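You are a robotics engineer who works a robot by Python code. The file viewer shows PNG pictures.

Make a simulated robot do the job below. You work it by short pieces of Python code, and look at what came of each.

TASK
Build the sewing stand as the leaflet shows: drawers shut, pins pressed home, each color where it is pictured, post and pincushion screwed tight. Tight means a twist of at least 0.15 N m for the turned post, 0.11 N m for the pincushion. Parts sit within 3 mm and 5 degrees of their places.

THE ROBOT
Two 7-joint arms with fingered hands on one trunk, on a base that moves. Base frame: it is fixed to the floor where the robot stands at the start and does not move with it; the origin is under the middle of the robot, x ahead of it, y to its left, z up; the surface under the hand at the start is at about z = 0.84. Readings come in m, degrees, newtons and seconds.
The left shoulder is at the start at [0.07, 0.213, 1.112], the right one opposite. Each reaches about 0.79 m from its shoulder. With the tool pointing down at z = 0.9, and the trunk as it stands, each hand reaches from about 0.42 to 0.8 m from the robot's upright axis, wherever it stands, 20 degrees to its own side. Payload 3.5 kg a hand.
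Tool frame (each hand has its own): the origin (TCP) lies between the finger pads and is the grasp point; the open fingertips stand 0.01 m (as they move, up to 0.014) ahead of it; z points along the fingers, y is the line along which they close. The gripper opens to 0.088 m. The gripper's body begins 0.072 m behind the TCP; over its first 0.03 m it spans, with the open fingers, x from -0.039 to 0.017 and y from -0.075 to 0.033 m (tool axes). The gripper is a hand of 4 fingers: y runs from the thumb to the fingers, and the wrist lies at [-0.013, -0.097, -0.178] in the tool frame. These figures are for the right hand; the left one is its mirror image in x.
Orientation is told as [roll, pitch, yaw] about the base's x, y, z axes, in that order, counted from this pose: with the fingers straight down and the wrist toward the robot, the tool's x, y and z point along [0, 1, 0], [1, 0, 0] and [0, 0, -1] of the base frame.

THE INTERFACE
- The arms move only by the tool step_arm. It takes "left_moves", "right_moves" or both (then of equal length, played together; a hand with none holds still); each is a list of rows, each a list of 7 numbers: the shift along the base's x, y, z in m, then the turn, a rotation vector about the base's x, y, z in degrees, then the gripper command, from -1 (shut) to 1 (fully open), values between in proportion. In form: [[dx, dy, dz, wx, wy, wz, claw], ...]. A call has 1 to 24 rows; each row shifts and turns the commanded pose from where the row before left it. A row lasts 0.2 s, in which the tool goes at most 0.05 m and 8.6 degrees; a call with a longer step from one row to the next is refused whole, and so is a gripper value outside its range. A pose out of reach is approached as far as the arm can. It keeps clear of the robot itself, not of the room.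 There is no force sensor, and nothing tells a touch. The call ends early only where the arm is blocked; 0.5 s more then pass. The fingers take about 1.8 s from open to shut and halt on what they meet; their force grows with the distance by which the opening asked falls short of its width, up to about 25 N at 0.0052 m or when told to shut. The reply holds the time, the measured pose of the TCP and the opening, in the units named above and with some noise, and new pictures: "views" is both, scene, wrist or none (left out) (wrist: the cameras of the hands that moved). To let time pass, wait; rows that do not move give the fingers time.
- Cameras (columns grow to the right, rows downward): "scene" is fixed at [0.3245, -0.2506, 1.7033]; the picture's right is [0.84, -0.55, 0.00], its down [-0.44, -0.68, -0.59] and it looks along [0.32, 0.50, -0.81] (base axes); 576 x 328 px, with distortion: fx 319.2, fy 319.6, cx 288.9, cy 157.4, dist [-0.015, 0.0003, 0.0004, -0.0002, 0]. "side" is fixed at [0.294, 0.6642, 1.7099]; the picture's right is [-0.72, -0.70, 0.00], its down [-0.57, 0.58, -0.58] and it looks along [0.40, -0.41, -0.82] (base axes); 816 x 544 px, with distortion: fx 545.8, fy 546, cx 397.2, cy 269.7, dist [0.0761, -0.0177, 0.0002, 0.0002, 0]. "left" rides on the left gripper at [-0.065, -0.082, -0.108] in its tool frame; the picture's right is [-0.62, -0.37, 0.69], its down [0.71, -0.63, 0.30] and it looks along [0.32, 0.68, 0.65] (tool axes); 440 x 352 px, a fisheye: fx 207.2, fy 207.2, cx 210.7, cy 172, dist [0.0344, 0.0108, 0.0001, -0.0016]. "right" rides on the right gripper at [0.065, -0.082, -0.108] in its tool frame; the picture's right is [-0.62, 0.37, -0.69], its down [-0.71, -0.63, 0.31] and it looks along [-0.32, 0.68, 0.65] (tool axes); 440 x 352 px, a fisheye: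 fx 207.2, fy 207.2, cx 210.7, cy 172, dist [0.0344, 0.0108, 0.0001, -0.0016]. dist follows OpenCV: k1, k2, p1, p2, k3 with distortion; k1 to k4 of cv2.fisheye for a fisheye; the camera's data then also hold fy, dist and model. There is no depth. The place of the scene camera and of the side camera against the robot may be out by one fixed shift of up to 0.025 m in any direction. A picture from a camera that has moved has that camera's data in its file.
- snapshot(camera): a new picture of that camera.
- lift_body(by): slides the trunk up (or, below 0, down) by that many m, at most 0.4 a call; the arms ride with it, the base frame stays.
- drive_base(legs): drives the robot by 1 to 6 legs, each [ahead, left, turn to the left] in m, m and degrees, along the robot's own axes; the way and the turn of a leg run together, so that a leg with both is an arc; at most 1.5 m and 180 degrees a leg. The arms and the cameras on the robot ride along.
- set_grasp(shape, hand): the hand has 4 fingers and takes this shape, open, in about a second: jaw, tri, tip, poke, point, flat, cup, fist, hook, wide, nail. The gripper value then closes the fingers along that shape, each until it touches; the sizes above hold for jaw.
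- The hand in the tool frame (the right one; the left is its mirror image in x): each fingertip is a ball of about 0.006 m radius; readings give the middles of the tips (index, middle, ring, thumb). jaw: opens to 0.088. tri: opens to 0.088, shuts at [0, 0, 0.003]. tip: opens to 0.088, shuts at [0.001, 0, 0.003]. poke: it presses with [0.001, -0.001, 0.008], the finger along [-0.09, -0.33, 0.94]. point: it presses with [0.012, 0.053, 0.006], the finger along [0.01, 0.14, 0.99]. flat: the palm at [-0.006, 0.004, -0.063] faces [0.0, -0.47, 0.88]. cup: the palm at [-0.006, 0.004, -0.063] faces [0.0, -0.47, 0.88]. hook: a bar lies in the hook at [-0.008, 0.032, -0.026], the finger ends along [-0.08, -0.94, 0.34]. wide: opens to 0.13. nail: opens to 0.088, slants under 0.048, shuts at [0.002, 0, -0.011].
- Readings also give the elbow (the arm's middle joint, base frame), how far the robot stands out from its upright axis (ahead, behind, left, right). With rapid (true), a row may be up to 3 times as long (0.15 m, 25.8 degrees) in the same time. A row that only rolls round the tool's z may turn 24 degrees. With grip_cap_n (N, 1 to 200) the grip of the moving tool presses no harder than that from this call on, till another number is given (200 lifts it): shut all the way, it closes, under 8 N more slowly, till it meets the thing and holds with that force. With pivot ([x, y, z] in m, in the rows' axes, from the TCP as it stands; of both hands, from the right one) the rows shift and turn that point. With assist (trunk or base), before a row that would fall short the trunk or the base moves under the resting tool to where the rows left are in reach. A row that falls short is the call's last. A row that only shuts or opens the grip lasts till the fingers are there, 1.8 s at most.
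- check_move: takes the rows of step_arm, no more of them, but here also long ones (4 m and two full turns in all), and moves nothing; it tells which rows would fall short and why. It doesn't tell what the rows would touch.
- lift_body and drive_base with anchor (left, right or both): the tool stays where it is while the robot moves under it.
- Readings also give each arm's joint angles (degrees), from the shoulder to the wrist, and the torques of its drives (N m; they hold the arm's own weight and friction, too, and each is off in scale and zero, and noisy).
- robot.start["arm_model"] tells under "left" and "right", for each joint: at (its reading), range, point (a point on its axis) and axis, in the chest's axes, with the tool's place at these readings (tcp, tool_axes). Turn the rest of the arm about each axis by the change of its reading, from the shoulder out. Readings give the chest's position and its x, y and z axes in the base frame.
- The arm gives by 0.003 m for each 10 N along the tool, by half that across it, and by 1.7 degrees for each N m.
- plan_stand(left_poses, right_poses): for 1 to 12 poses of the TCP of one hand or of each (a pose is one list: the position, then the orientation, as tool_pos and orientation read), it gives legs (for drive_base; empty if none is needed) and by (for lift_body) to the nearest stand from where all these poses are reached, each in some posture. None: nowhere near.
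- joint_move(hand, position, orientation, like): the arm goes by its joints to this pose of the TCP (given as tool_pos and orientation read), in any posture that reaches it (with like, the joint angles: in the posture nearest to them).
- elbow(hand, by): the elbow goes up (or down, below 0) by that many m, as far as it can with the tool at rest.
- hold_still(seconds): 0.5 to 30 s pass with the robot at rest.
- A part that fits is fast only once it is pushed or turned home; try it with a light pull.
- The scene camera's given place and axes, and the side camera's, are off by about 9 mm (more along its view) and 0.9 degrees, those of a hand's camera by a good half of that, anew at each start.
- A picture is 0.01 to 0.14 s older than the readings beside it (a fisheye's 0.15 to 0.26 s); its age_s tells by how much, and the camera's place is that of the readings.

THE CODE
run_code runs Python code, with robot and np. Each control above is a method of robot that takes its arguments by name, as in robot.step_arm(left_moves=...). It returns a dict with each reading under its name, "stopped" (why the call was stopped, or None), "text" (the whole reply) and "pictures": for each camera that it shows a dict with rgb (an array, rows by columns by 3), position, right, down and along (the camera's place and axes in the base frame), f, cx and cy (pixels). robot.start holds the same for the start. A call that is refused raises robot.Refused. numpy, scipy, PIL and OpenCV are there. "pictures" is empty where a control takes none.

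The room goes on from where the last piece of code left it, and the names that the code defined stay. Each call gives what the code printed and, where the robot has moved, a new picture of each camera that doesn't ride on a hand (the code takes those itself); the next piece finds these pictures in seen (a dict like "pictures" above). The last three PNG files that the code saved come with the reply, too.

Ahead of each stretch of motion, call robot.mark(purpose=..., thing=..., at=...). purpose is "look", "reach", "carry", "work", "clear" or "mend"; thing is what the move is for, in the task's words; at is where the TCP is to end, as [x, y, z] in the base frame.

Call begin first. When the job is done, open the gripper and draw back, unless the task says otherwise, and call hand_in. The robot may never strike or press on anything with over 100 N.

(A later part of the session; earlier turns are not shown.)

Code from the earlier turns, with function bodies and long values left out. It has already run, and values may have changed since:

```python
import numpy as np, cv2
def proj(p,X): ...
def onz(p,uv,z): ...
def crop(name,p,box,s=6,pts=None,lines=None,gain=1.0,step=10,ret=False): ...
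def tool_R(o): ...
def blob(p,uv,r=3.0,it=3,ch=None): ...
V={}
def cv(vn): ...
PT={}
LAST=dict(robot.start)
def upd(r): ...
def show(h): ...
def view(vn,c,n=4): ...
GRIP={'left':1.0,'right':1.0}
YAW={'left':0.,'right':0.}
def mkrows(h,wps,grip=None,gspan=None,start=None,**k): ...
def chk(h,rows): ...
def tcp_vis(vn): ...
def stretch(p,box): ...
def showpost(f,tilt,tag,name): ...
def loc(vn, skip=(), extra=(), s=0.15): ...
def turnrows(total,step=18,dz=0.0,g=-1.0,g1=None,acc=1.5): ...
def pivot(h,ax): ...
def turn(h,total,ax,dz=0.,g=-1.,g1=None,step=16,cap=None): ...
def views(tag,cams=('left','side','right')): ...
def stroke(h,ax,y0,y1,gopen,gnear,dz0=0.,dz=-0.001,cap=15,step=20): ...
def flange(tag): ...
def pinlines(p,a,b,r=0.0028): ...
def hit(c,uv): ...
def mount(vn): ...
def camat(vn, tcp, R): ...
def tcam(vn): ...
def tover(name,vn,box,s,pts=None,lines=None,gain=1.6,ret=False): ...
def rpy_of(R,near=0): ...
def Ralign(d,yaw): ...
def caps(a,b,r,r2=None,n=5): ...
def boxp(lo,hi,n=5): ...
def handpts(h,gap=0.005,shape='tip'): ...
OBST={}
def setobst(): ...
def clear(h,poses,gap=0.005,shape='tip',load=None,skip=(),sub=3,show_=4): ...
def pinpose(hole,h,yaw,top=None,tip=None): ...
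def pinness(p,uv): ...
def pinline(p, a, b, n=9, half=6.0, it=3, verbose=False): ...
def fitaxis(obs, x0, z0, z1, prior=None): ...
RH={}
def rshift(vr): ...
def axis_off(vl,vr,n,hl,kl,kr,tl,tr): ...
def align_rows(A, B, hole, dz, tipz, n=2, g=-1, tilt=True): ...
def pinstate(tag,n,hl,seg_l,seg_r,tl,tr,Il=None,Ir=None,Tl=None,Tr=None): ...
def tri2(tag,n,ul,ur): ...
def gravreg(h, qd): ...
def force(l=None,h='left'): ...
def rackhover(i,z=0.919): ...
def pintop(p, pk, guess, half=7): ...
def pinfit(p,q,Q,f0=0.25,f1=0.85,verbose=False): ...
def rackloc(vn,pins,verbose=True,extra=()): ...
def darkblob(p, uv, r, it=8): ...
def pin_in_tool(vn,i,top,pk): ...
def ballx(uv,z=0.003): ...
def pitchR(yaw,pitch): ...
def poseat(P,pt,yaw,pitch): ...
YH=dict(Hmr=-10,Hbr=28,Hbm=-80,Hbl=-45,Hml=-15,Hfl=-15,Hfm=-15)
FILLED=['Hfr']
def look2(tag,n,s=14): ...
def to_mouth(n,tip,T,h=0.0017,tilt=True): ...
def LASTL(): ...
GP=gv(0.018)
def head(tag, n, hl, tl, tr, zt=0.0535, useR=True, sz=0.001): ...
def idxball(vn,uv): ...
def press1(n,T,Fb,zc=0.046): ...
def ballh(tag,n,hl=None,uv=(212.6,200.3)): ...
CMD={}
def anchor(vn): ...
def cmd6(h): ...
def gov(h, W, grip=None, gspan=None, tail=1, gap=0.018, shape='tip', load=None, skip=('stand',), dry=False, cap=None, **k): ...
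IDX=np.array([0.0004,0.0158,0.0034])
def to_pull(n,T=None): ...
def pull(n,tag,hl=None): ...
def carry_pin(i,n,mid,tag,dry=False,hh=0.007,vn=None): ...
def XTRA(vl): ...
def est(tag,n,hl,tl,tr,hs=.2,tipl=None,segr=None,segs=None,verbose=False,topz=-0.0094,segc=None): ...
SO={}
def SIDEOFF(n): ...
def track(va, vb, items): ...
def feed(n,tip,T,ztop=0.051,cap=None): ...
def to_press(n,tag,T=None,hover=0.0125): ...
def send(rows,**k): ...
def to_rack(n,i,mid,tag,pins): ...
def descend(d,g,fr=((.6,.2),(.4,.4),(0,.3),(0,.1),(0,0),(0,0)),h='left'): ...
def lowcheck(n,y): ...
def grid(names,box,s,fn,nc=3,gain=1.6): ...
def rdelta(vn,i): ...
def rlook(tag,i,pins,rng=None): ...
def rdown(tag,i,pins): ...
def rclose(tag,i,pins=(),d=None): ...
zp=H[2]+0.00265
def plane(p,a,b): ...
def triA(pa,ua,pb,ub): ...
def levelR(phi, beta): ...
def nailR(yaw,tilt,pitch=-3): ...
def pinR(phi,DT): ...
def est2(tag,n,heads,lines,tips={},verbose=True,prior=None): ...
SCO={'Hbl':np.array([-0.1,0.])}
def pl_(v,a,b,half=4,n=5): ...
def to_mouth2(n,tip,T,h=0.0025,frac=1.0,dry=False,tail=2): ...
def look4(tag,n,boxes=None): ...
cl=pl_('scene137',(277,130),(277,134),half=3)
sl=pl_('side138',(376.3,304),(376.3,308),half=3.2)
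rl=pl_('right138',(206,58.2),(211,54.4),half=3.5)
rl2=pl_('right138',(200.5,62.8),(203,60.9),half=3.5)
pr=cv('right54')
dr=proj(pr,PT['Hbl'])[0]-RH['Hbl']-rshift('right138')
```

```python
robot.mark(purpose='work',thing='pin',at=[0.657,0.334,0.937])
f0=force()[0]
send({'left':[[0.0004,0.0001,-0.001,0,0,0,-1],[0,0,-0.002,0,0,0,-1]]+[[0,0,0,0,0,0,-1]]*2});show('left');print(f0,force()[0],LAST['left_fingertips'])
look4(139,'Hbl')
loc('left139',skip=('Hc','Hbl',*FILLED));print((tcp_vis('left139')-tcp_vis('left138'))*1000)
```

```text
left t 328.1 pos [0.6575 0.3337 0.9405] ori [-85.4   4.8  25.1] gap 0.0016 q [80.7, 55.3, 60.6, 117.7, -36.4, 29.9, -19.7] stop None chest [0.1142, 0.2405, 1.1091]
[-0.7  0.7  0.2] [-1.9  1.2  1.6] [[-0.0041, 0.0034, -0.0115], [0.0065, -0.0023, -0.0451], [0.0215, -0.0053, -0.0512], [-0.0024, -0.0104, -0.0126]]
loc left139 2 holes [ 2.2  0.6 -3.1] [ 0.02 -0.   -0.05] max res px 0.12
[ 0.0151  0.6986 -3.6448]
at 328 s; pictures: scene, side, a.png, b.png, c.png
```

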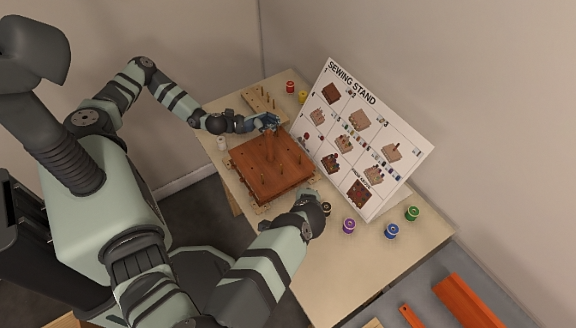

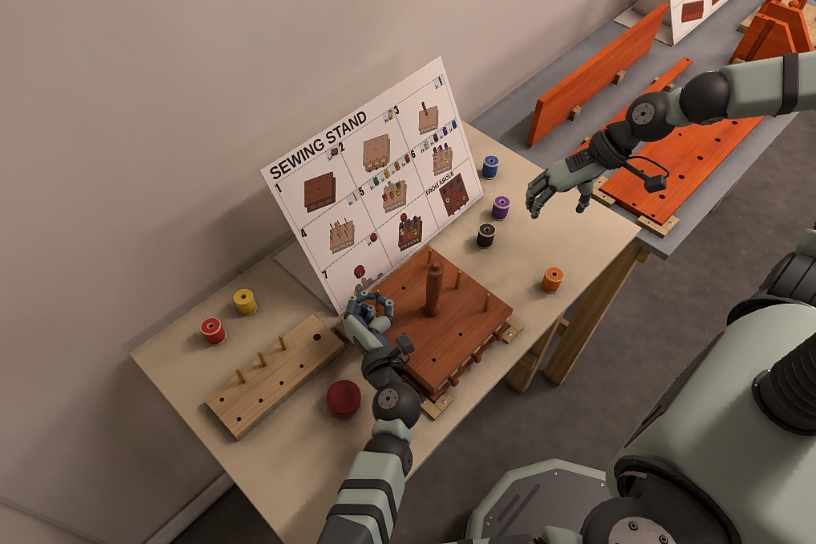

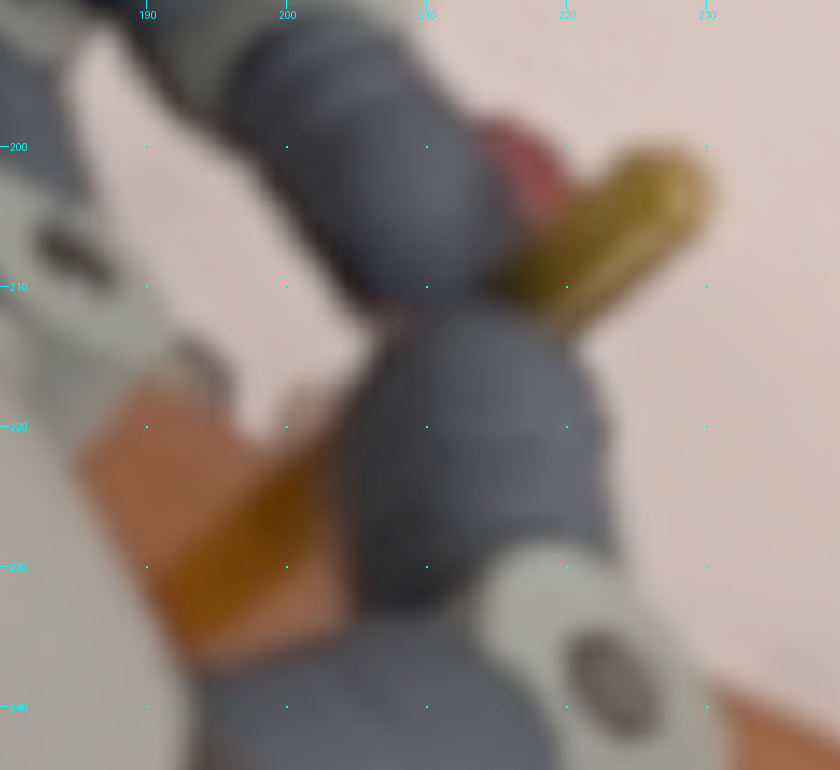

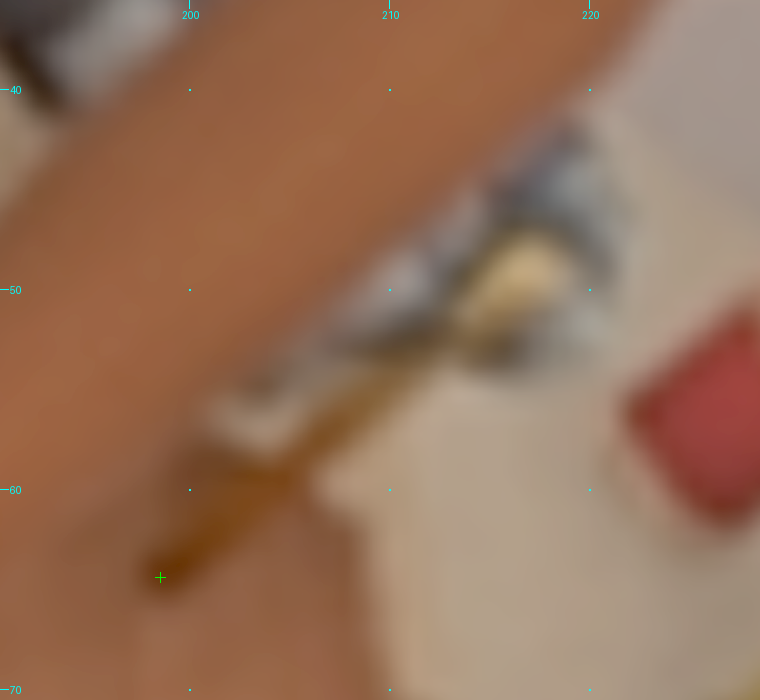

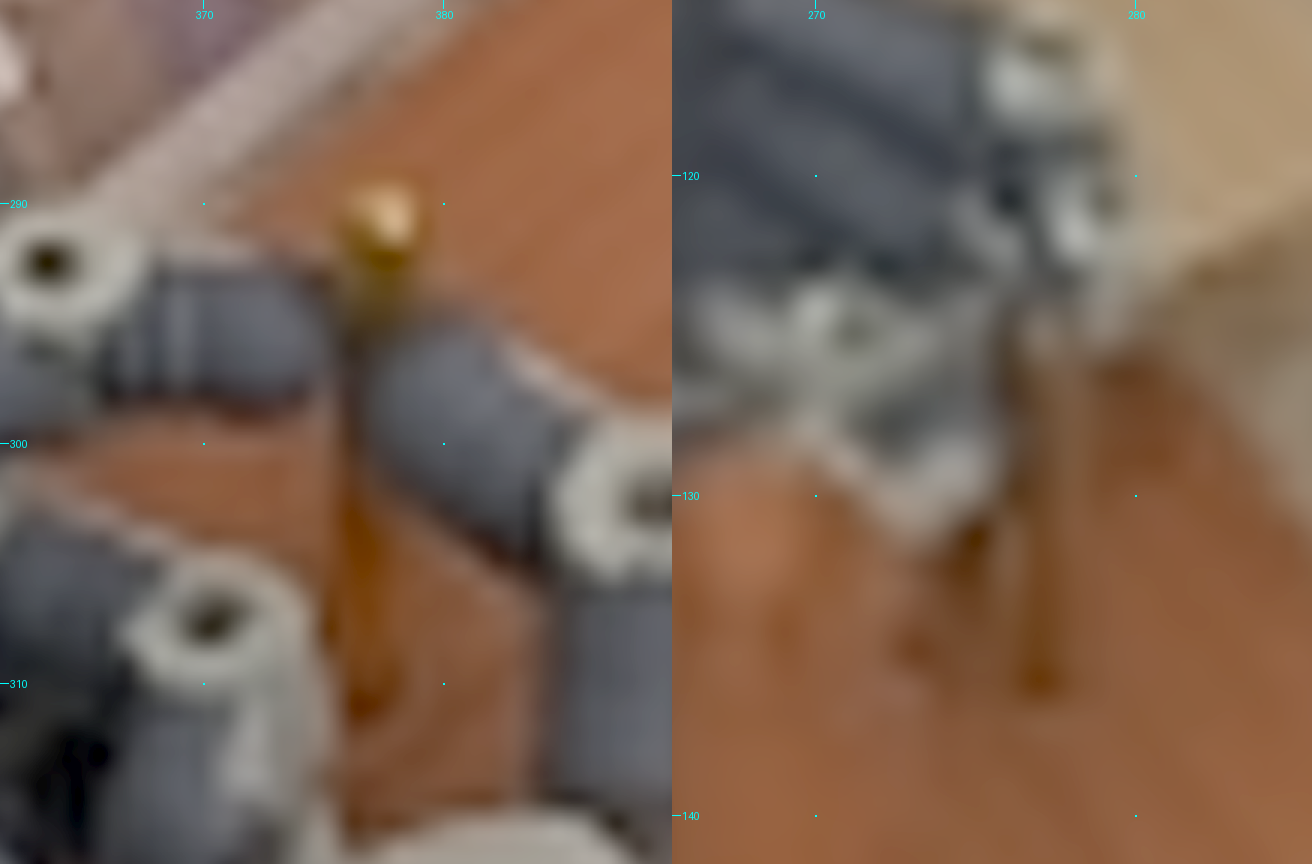

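```python
send({'left':[[0,0.0002,-0.0012,0,0,0,-1],[0,0.0002,-0.0013,0,0,0,-1]]+[[0,0,0,0,0,0,-1]]*2});show('left');print(force()[0],LAST['left_fingertips'])
look4(140,'Hbl')
loc('left140',skip=('Hc','Hbl',*FILLED));print((tcp_vis('left140')-tcp_vis('left138'))*1000)
```

```text
left t 329.1 pos [0.6588 0.3339 0.9372] ori [-85.2   4.9  25.1] gap 0.0015 q [80.3, 55.1, 60.4, 117.4, -36.9, 29.7, -19.9] stop None chest [0.1142, 0.2405, 1.1091]
[-0.4  0.7  1.5] [[-0.0041, 0.0034, -0.0115], [0.0065, -0.0023, -0.0451], [0.0215, -0.0053, -0.0512], [-0.0026, -0.0096, -0.012]]
loc left140 2 holes [ 2.3  0.5 -1.5] [-0.01  0.03 -0.03] max res px 0.04
[ 0.3951 -0.1014 -6.7022]
at 329 s; pictures: scene, side, a.png, b.png, c.png
```

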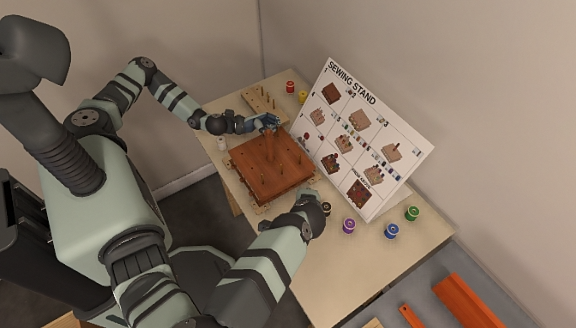

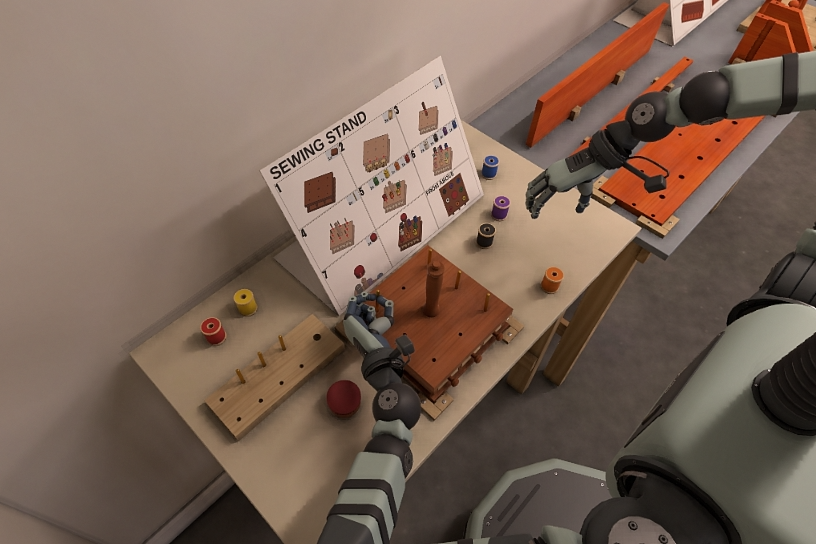

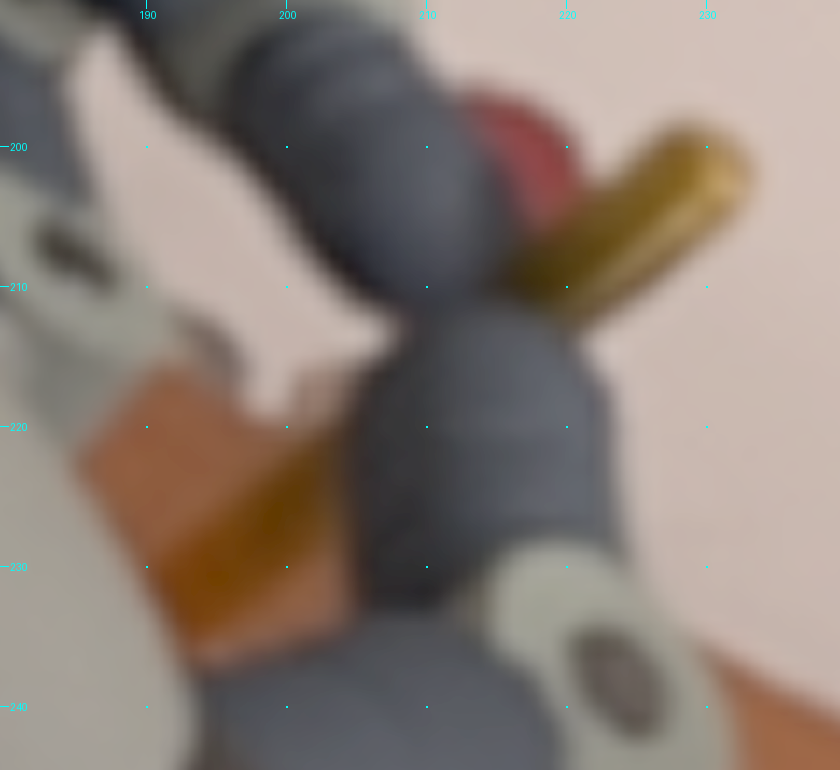

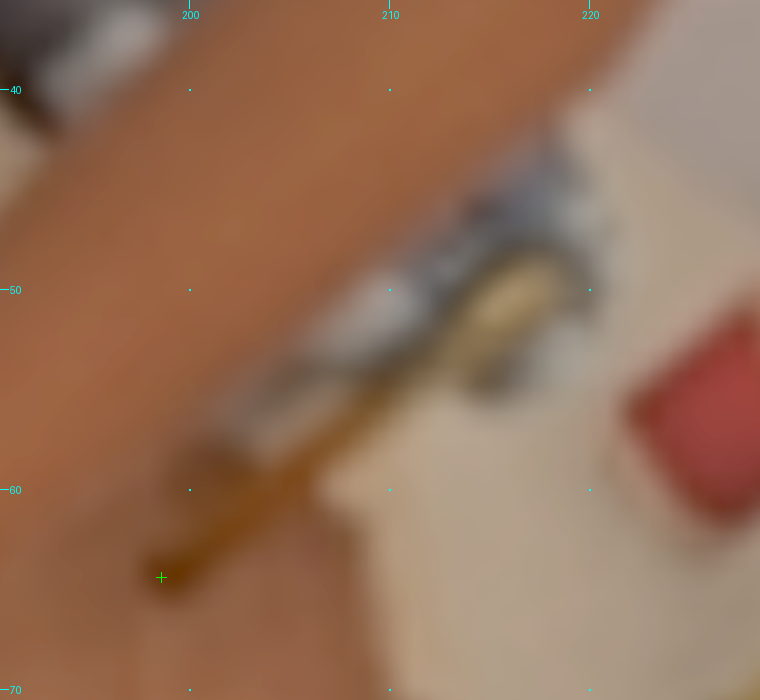

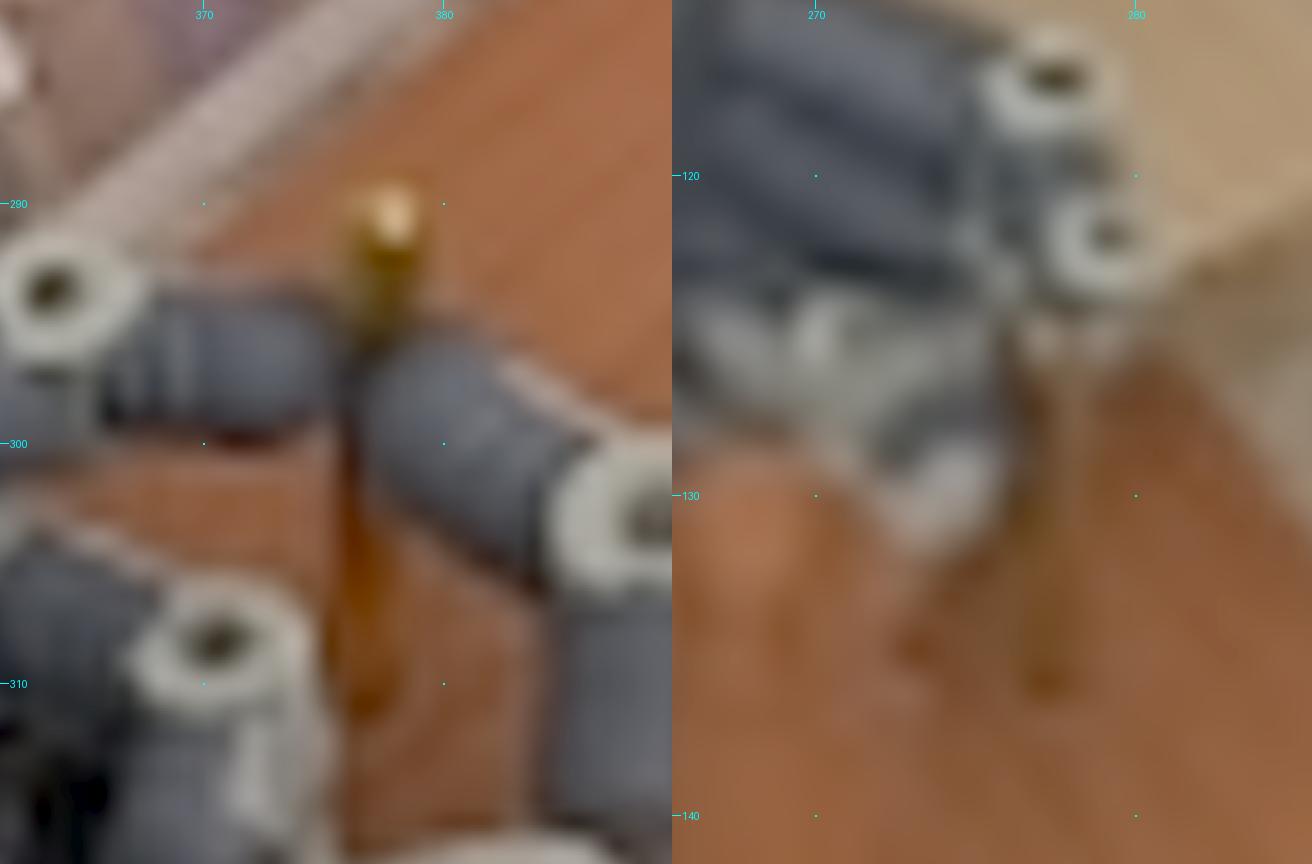

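```python
for tag,hl,hr,hs in((139,(226.2,203.8),(217.5,48.8),(377.4,291.0)),(140,(228.9,202.2),(217.3,49.3),(377.6,291.0))):
    rl=pl_('right%d'%tag,(206,58.2),(209.5,55.5),half=3.5);rl2=pl_('right%d'%tag,(200.5,62.8),(203,60.9),half=3.5)
    T,tip=est2(tag,'Hbl',dict(l=hl,r=hr,s=hs),dict(l=[(193.2,232.0),(200.5,226.0)],r=[rl[0],rl[-1],rl2[0],rl2[-1]],s=[(376.7,305),(376.5,308.5)],c=[(277.1,131),(277.05,134)]))
p=cv('left131');print(onz(p,np.array([235.6,200.4]),zp))
pr=cv('right54');dr=proj(pr,PT['Hml'])[0]-RH['Hml']-rshift('right131')
a_=onz(pr,np.array([139.6,36.7])+dr,zp);b_=onz(pr,np.array([167,42.6])+dr,zp);print(a_,b_,np.linalg.norm(a_-b_))
```

```text
line [205.95  58.13] [209.28  55.22] res [ 0.01 -0.   -0.02  0.    0.01] width [2.3 2.5 2.7 2.8 2.8]
line [200.46  62.75] [202.71  60.53] res [-0.03  0.02  0.02  0.02 -0.03] width [2.6 2.7 2.8 2.9 3.1]
loc left139 2 holes [ 2.2  0.6 -3.1] [ 0.02 -0.   -0.05] max res px 0.12
top [-0.1 -2.9 56.3] tip [-0.24  0.48 -1.58] sd [0.5  0.5  0.52] tilt 3.3 head in tool [-13.8  -3.8  -6. ] dir [0.994 0.106 0.026]
res [ 0.9  0.4  0.4  0.1 -1.4  1.   0.6  0.5 -0.   0.4 -0.2  0.5 -0.7 -0.3 -0.6 -0.4]
line [206.22  58.48] [209.57  55.58] res [-0.11  0.03  0.13  0.07 -0.13] width [2.2 2.3 2.4 2.6 3. ]
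line [200.66  63.01] [202.92  60.79] res [-0.03  0.    0.04  0.04 -0.05] width [2.5 2.5 2.7 3.  3.4]
loc left140 2 holes [ 2.3  0.5 -1.5] [-0.01  0.03 -0.03] max res px 0.04
top [-0.2 -3.9 55.9] tip [ 0.04  0.11 -2.  ] sd [0.49 0.49 0.5 ] tilt 3.9 head in tool [-16.3  -4.5  -6.3] dir [0.993 0.118 0.023]
res [ 0.3  0.5  0.7 -0.1 -0.5  0.5 -0.1  0.1 -0.2  0.2 -0.4  0.3 -0.   0.  -0.1  0.1]
[0.512  0.3206 0.9034]
[0.5115 0.3235 0.9034] [0.5692 0.3493 0.9034] 0.06315411621095672
at 329 s; pictures: none, as the robot has not moved
```

```python
send({'left':[[0.0001,0.0015,0,0,0,0,-1],[0.0001,0.0014,-0.0005,0,0,0,-1],[0,0,-0.0012,0,0,0,-1],[0,0,-0.0012,0,0,0,-1]]+[[0,0,0,0,0,0,-1]]*2},grip_cap_n=8);show('left');print(force()[0],LAST['left_fingertips'])
look4(141,'Hbl')
loc('left141',skip=('Hc','Hbl',*FILLED));print((tcp_vis('left141')-tcp_vis('left140'))*1000)
```

```text
left t 330.8 pos [0.6587 0.3366 0.9343] ori [-85.7   4.6  25. ] gap 0.0 q [79.7, 55.3, 60.1, 116.7, -38.0, 28.7, -20.3] stop None chest [0.1143, 0.2405, 1.1091]
[-1.6  1.4  0.4] [[-0.0036, 0.0026, -0.0113], [0.0068, -0.0022, -0.0468], [0.021, -0.0044, -0.0529], [-0.0015, -0.007, -0.012]]
loc left141 2 holes [ 2.8  0.9 -1.7] [-0.02  0.03 -0.03] max res px 0.03
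[ 0.3386  3.1737 -3.2563]
at 331 s; pictures: scene, side, a.png, b.png, c.png
```

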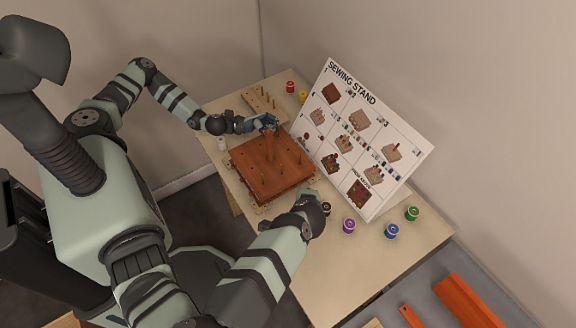

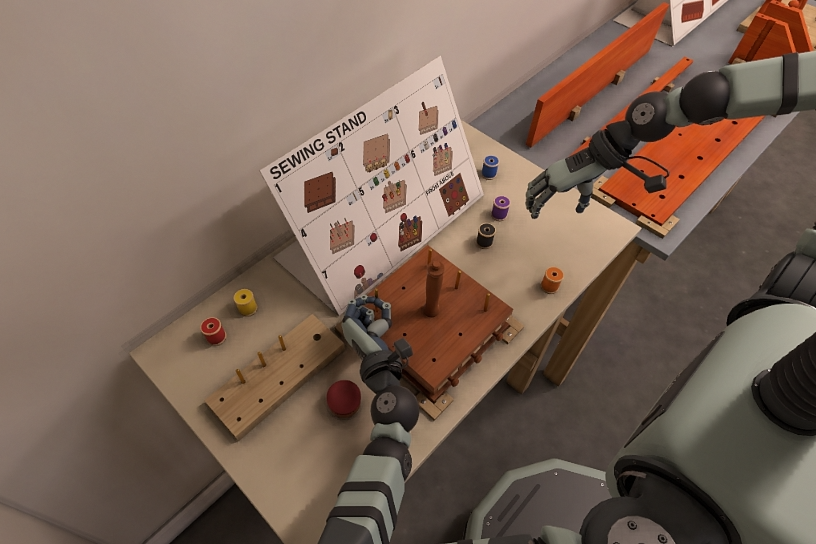

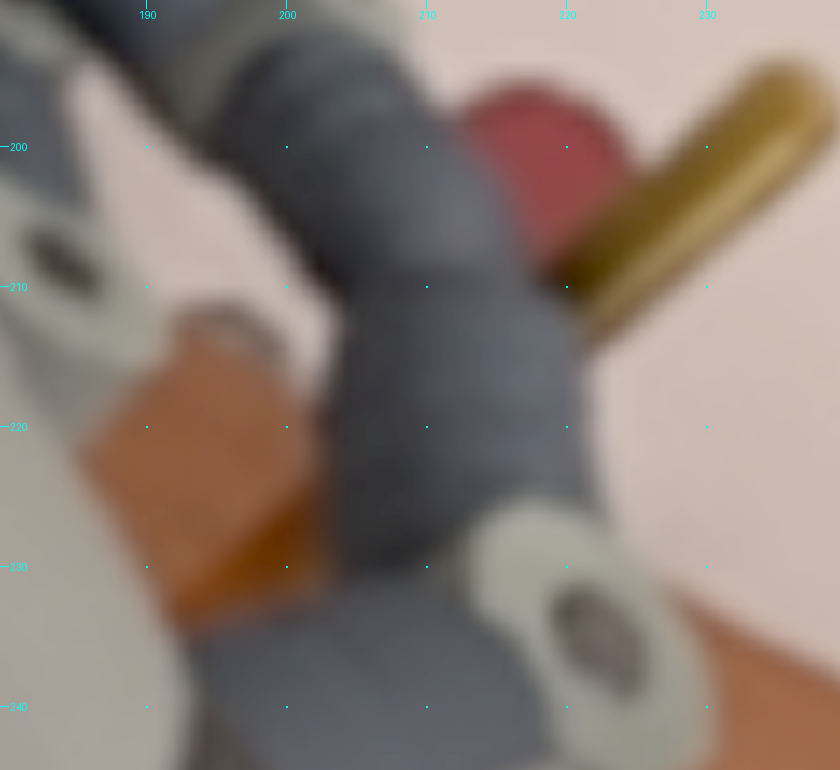

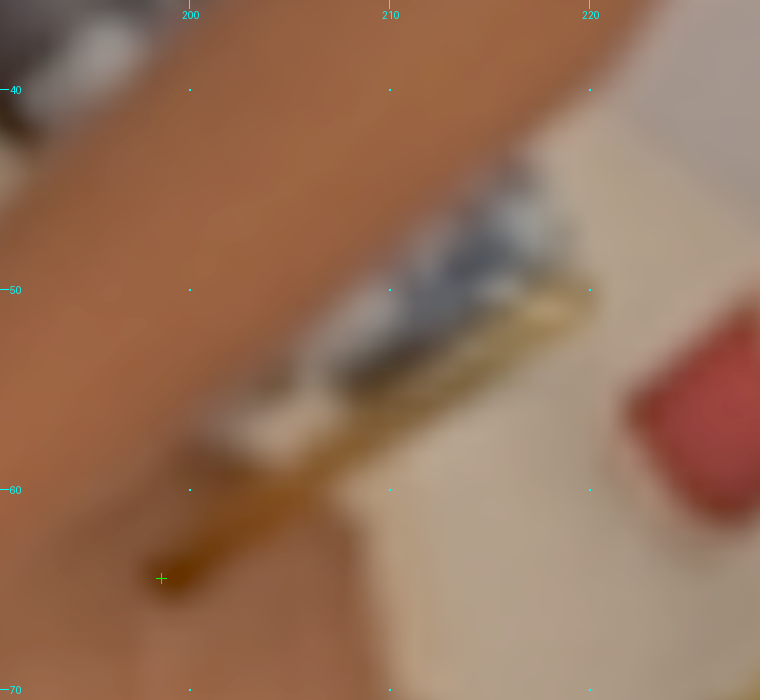

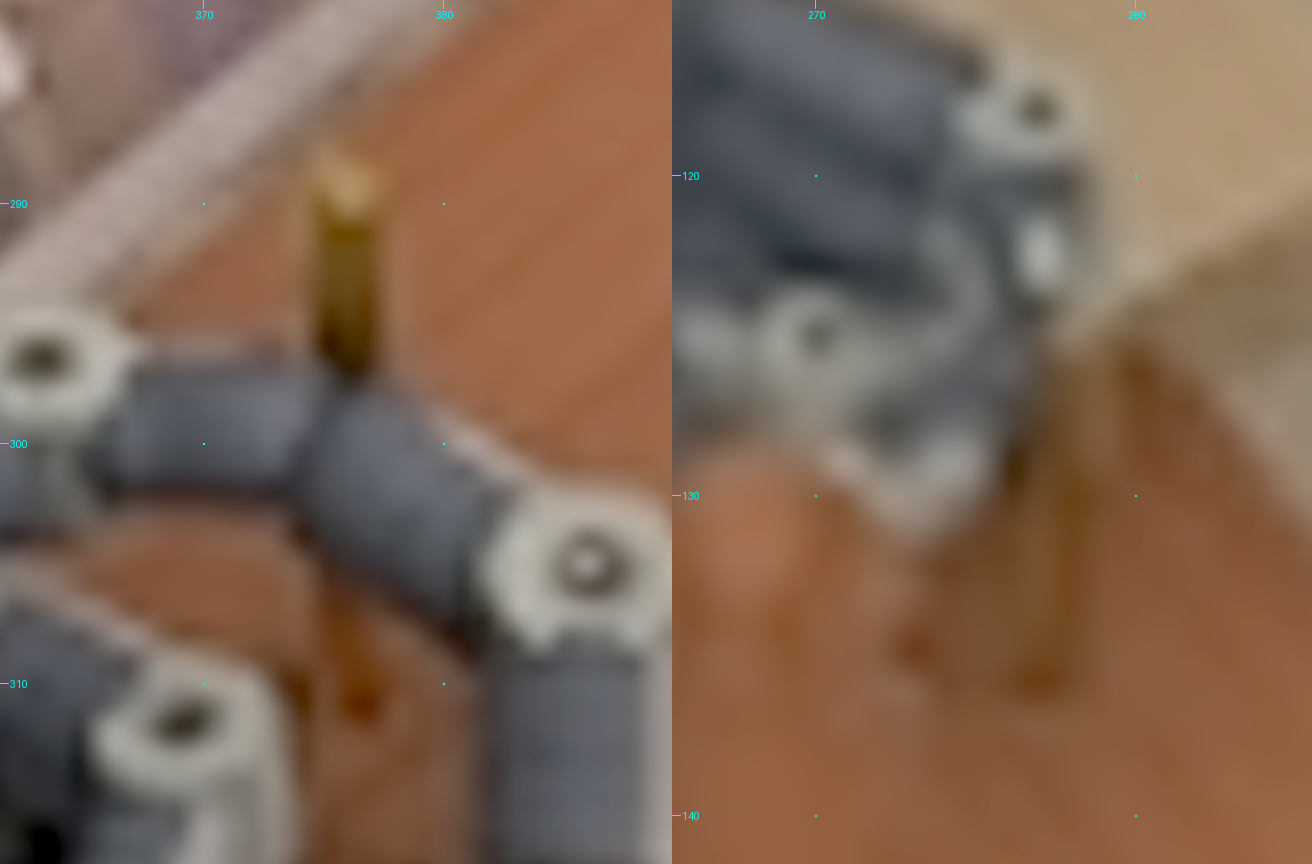

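```python
rl=pl_('right141',(207,58.3),(215,52.8),half=3.5);rl2=pl_('right141',(200.5,62.8),(203,61.2),half=3.5)
T,tip=est2(141,'Hbl',dict(l=(235.1,197.7),r=(218.7,50.6),s=(376.0,289.5)),dict(l=[(197.5,232.0),(224,208.3)],r=[rl[0],rl[-1],rl2[0],rl2[-1]],s=[(376.0,295),(376.2,308.5)],c=[(277.6,130),(277.3,134)]))
```

```text
line [207.02  58.32] [215.06  52.89] res [ 0.09 -0.05 -0.13  0.04  0.04] width [2.7 3.2 3.6 3.3 3.4]
line [200.68  63.09] [203.03  61.22] res [ 0.03 -0.02 -0.03  0.03  0.  ] width [2.6 2.7 3.  3.1 3.3]
loc left141 2 holes [ 2.8  0.9 -1.7] [-0.02  0.03 -0.03] max res px 0.03
top [ 3.9 -4.  55.4] tip [-0.11  0.27 -2.31] sd [0.56 0.51 0.49] tilt 5.8 head in tool [-19.7  -2.7  -1.8] dir [ 0.999  0.049 -0.021]
res [ 0.8  0.5  0.3 -0.2 -0.8  0.9 -0.5  0.3  0.2  0.2 -0.3  0.2 -0.4  0.4  0.4 -0.1]
at 331 s; pictures: none, as the robot has not moved
```

```python
anchor('left141');s=cmd6('left');Rc=CMD['left'][1];TH=T.copy()
YH['Hbl']=-45
e=poseat(TH+[0,0,0.0135],IDX,YH['Hbl'],-12);print(s,e)
m=np.r_[e[:3]+[-0.005,0.008,0.035],e[3:]+[-12,0,8]]
OBST['tmp']=(TH[:2],0.004,TH[2]+0.003)
W=[np.r_[s[:3]-Rc[:,2]*0.018+[0,0,0.012],s[3:]],np.r_[s[:3]-Rc[:,2]*0.025+[0,0,0.05],s[3:]*.75+m[3:]*.25],m]
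rows,poses=gov('left',W,dry=True,gap=0.002,skip=(),rad=[0.01,0.02],w=8)
clear('left',[m,m],gap=0.088);clear('left',[m,e],gap=0.04)
if chk('left',rows)['text'].startswith('every'):
    robot.mark(purpose='reach',thing='pin (to press it home)',at=[round(float(v),3) for v in e[:3]])
    gov('left',W,gap=0.002,skip=(),rad=[0.01,0.02],w=8,tail=0)
    upd(robot.set_grasp(shape='tip',hand='left'));GRIP['left']=1.0
    rows,poses=mkrows('left',[e],GP,(0,0.01),start=cmd6('left'),v=0.006,w=3,acc=1.5);print(len(rows))
    send({'left':rows+[[0,0,0,0,0,0,GP]]*2},grip_cap_n=25);YAW['left']=e[5];show('left');print(LAST['left_fingertips'])
    look2(142,'Hbl');view('side142','side',8)
    crop('b.png',V['left142'],(195,185,275,245),14,gain=1.8,pts=proj(cv('left142'),PT['Hbl']))
OBST.pop('tmp')
```

```text
[  0.6564   0.3361   0.9362 -85.7      4.6     25.    ] [  0.6435   0.3471   0.9697  -0.     -12.     -45.    ]
clear [('tmp', -5, 0.3, [0.0, -0.007, 0.002]), ('stand', 1, 0.0, [0.033, 0.037, -0.01]), ('Swhite', 16, 0.0, [0.013, -0.078, -0.152]), ('cushion', 17, 0.0, [0.013, -0.06, -0.125])]
15 every row is in reach
left fingertips at the last pose, as now bent (base frame): [[0.639, 0.355, 1.015], [0.641, 0.376, 1.047], [0.648, 0.389, 1.049], [0.633, 0.362, 1.014]]
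clear [('tmp', 51, 0.0, [0.0, 0.05, 0.003]), ('stand', 85, 0.0, [0.0, -0.05, 0.002]), ('post', 85, 0.0, [0.0, 0.01, -0.01]), ('stud', 93, 0.0, [0.0, 0.01, -0.01])]
clear [('tmp', 8, 1.0, [0.0, 0.026, 0.003]), ('stand', 55, 1.0, [0.0, -0.026, 0.002]), ('post', 62, 1.0, [-0.02, 0.021, -0.072]), ('stud', 68, 1.0, [-0.02, 0.021, -0.072])]
clear [('tmp', -5, 0.3, [0.0, -0.007, 0.002]), ('stand', 1, 0.0, [0.033, 0.037, -0.01]), ('Swhite', 16, 0.0, [0.013, -0.078, -0.152]), ('cushion', 17, 0.0, [0.013, -0.06, -0.125])]
left t 334.1 pos [0.6408 0.3558 1.0034] ori [-11.7 -12.  -37. ] gap 0.0 q [127.3, 49.8, 56.1, 109.6, 27.7, -8.6, -55.7] stop None chest [0.113, 0.2412, 1.1118]
8
left t 337.4 pos [0.6444 0.3467 0.9692] ori [  0.  -11.8 -45. ] gap 0.0153 q [125.3, 45.4, 53.1, 111.2, 25.3, -0.6, -65.7] stop None chest [0.113, 0.2412, 1.1118]
[[0.0003, 0.0138, 0.0031], [0.0077, -0.0034, -0.0385], [0.0196, -0.0058, -0.0472], [0.0003, -0.0155, 0.0027]]
loc left142 4 holes [ 1.8 -4.4 -1.3] [ 0.04  0.07 -0.03] max res px 0.2
at 337 s; pictures: scene, side, a.png, b.png
```

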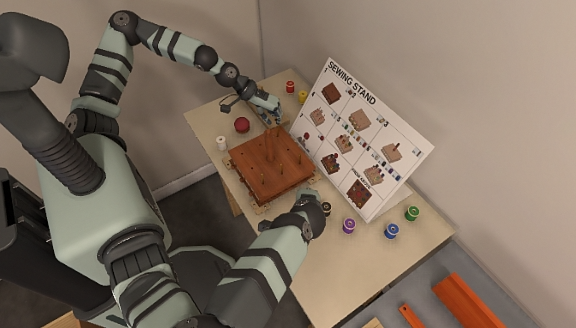

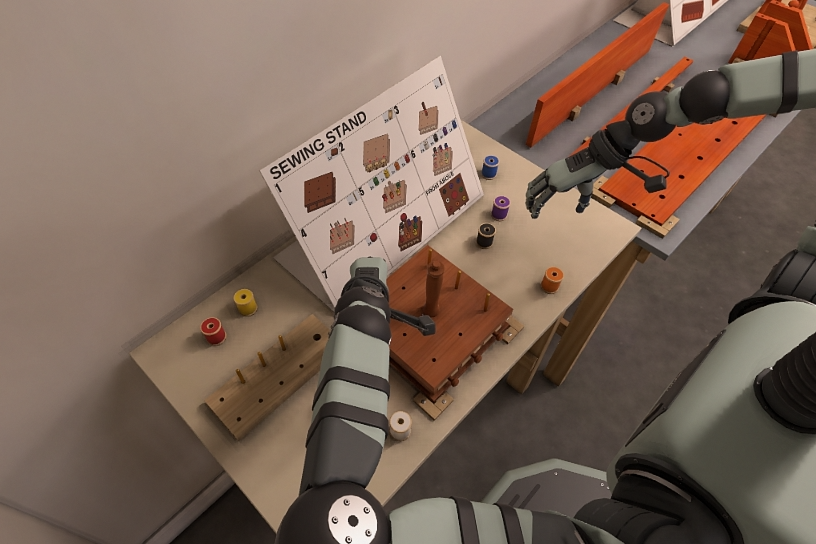

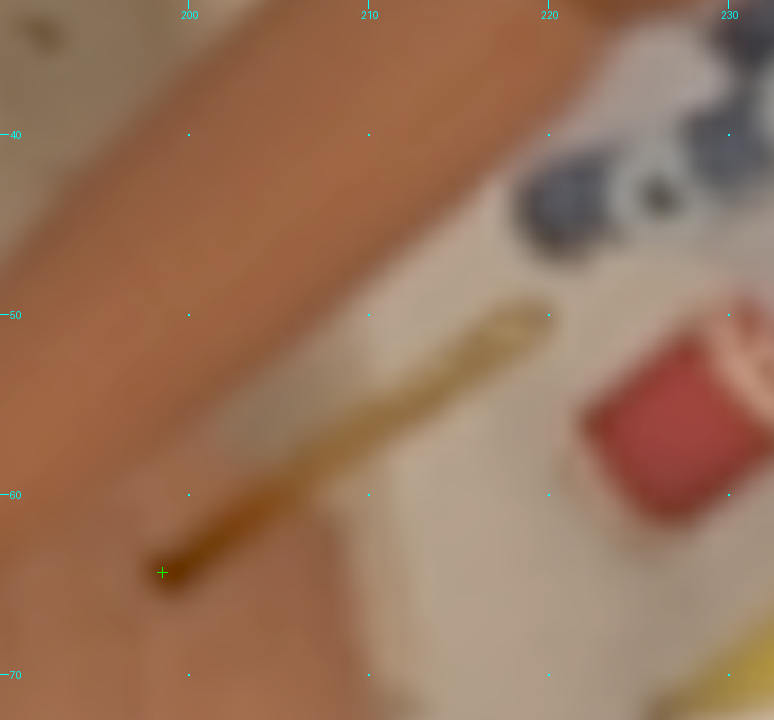

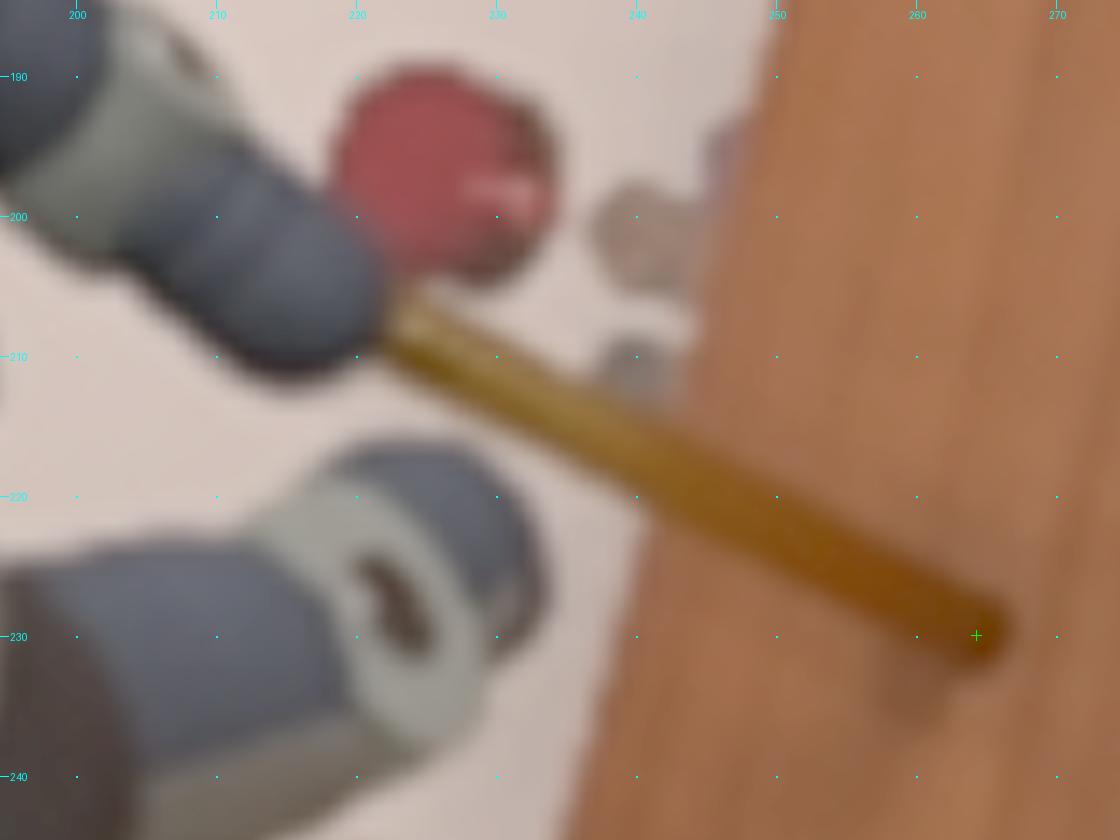

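```python
look2(143,'Hbl');crop('b.png',V['left143'],(195,185,275,245),14,gain=1.8,pts=proj(cv('left143'),PT['Hbl']))
print(V['left143']['age_s'],V['left142']['age_s'])
t=robot.check_move(left_moves=[[0,0,0,0,0,0,GP]]);print(t['text'])
```

```text
loc left143 4 holes [ 1.8 -4.4 -1.3] [ 0.04  0.06 -0.03] max res px 0.21
0.256 0.256
every row is in reach
left fingertips at the last pose, as now bent (base frame): [[0.655, 0.337, 0.969], [0.643, 0.36, 1.006], [0.649, 0.373, 1.014], [0.635, 0.358, 0.963]]
at 337 s; pictures: scene, side, a.png, b.png
```

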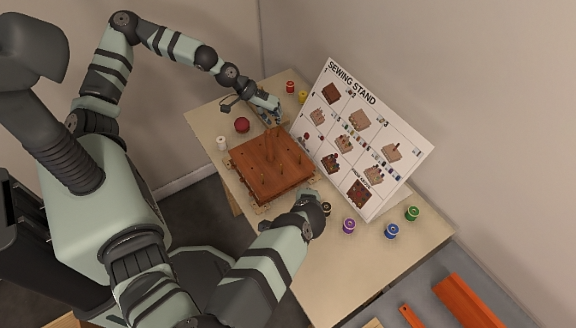

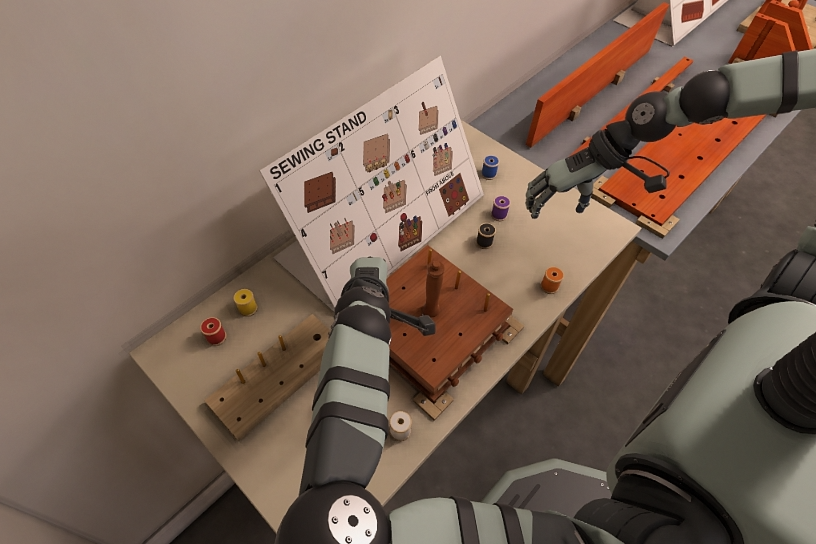

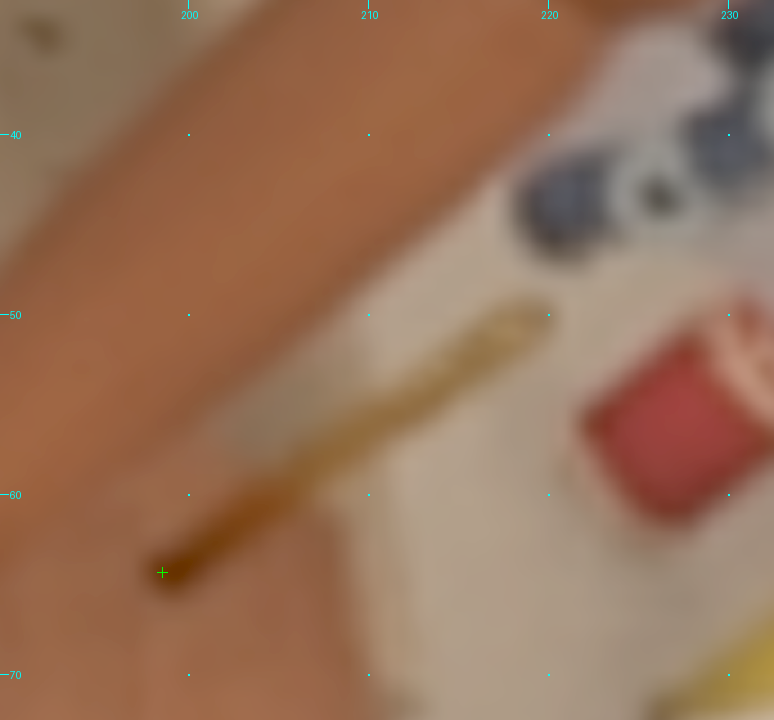

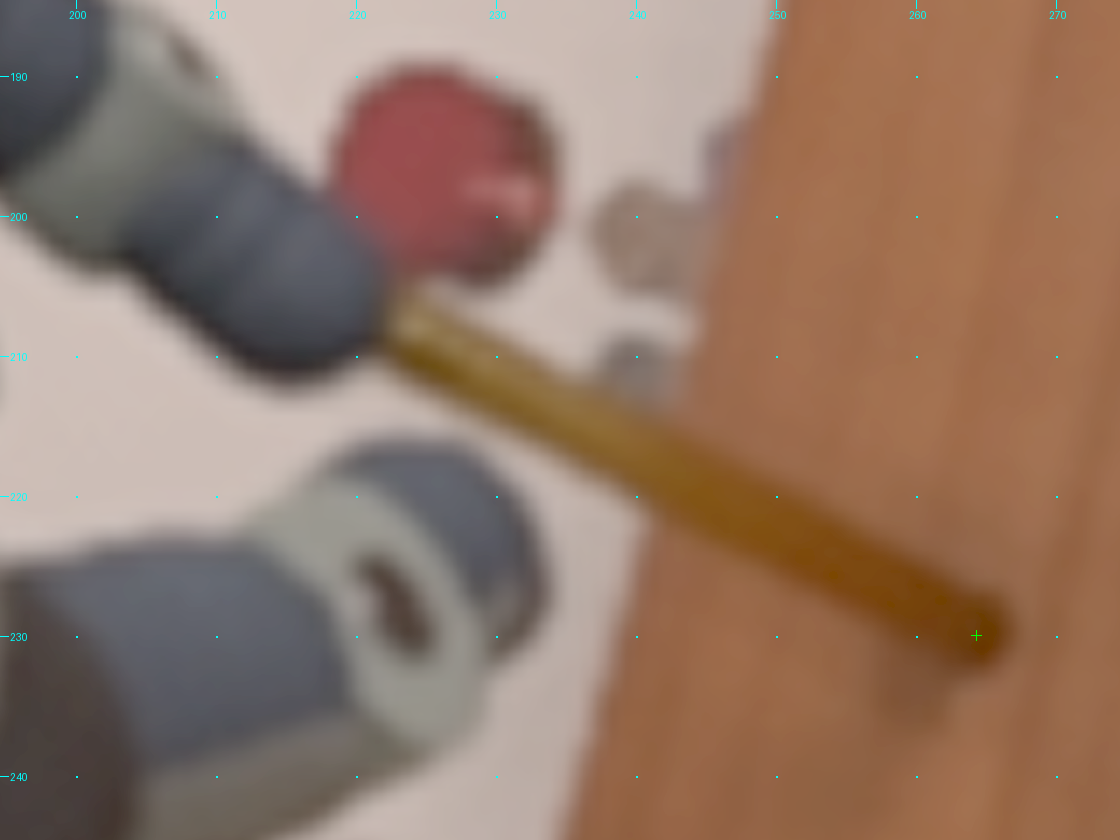

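```python
T=head(143,'Hbl',(264.2,229.9),(224.0,207.8),(218.6,50.5),zt=0.0555)
anchor('left143');Fb=tcp_vis('left143')+tool_R(V['left143']['ori'])@IDX;d=T+[0,0,0.0105]-Fb;print((d*1000).round(1))
send({'left':[[*map(float,d),0,0,0,GP]]+[[0,0,0,0,0,0,GP]]*2});show('left');print(LAST['left_fingertips'],force()[0])
look2(144,'Hbl');crop('b.png',V['left144'],(195,185,275,245),14,gain=1.8,pts=proj(cv('left144'),PT['Hbl']))
```

```text
loc left143 5 holes [ 1.8 -4.4 -1.2] [ 0.04  0.07 -0.03] max res px 0.21
head [ 3.  -4.3 54.9] res [-0.4 -0.2 -0.9 -0.2 -0.6] in tool [ 1.7 11.5 16.3]
[-0.2  2.  -3. ]
left t 338.1 pos [0.644  0.3478 0.9658] ori [  0.  -11.8 -45. ] gap 0.0154 q [125.0, 45.6, 52.9, 111.4, 25.0, -0.4, -66.0] stop None chest [0.1131, 0.2412, 1.1118]
[[0.0003, 0.0138, 0.0031], [0.0077, -0.0034, -0.0385], [0.0196, -0.0058, -0.0472], [0.0003, -0.0155, 0.0027]] [ 1.1 -0.8 -1.1]
loc left144 4 holes [ 2.3 -3.5 -0.6] [ 0.01  0.06 -0.04] max res px 0.17
at 338 s; pictures: scene, side, a.png, b.png
```

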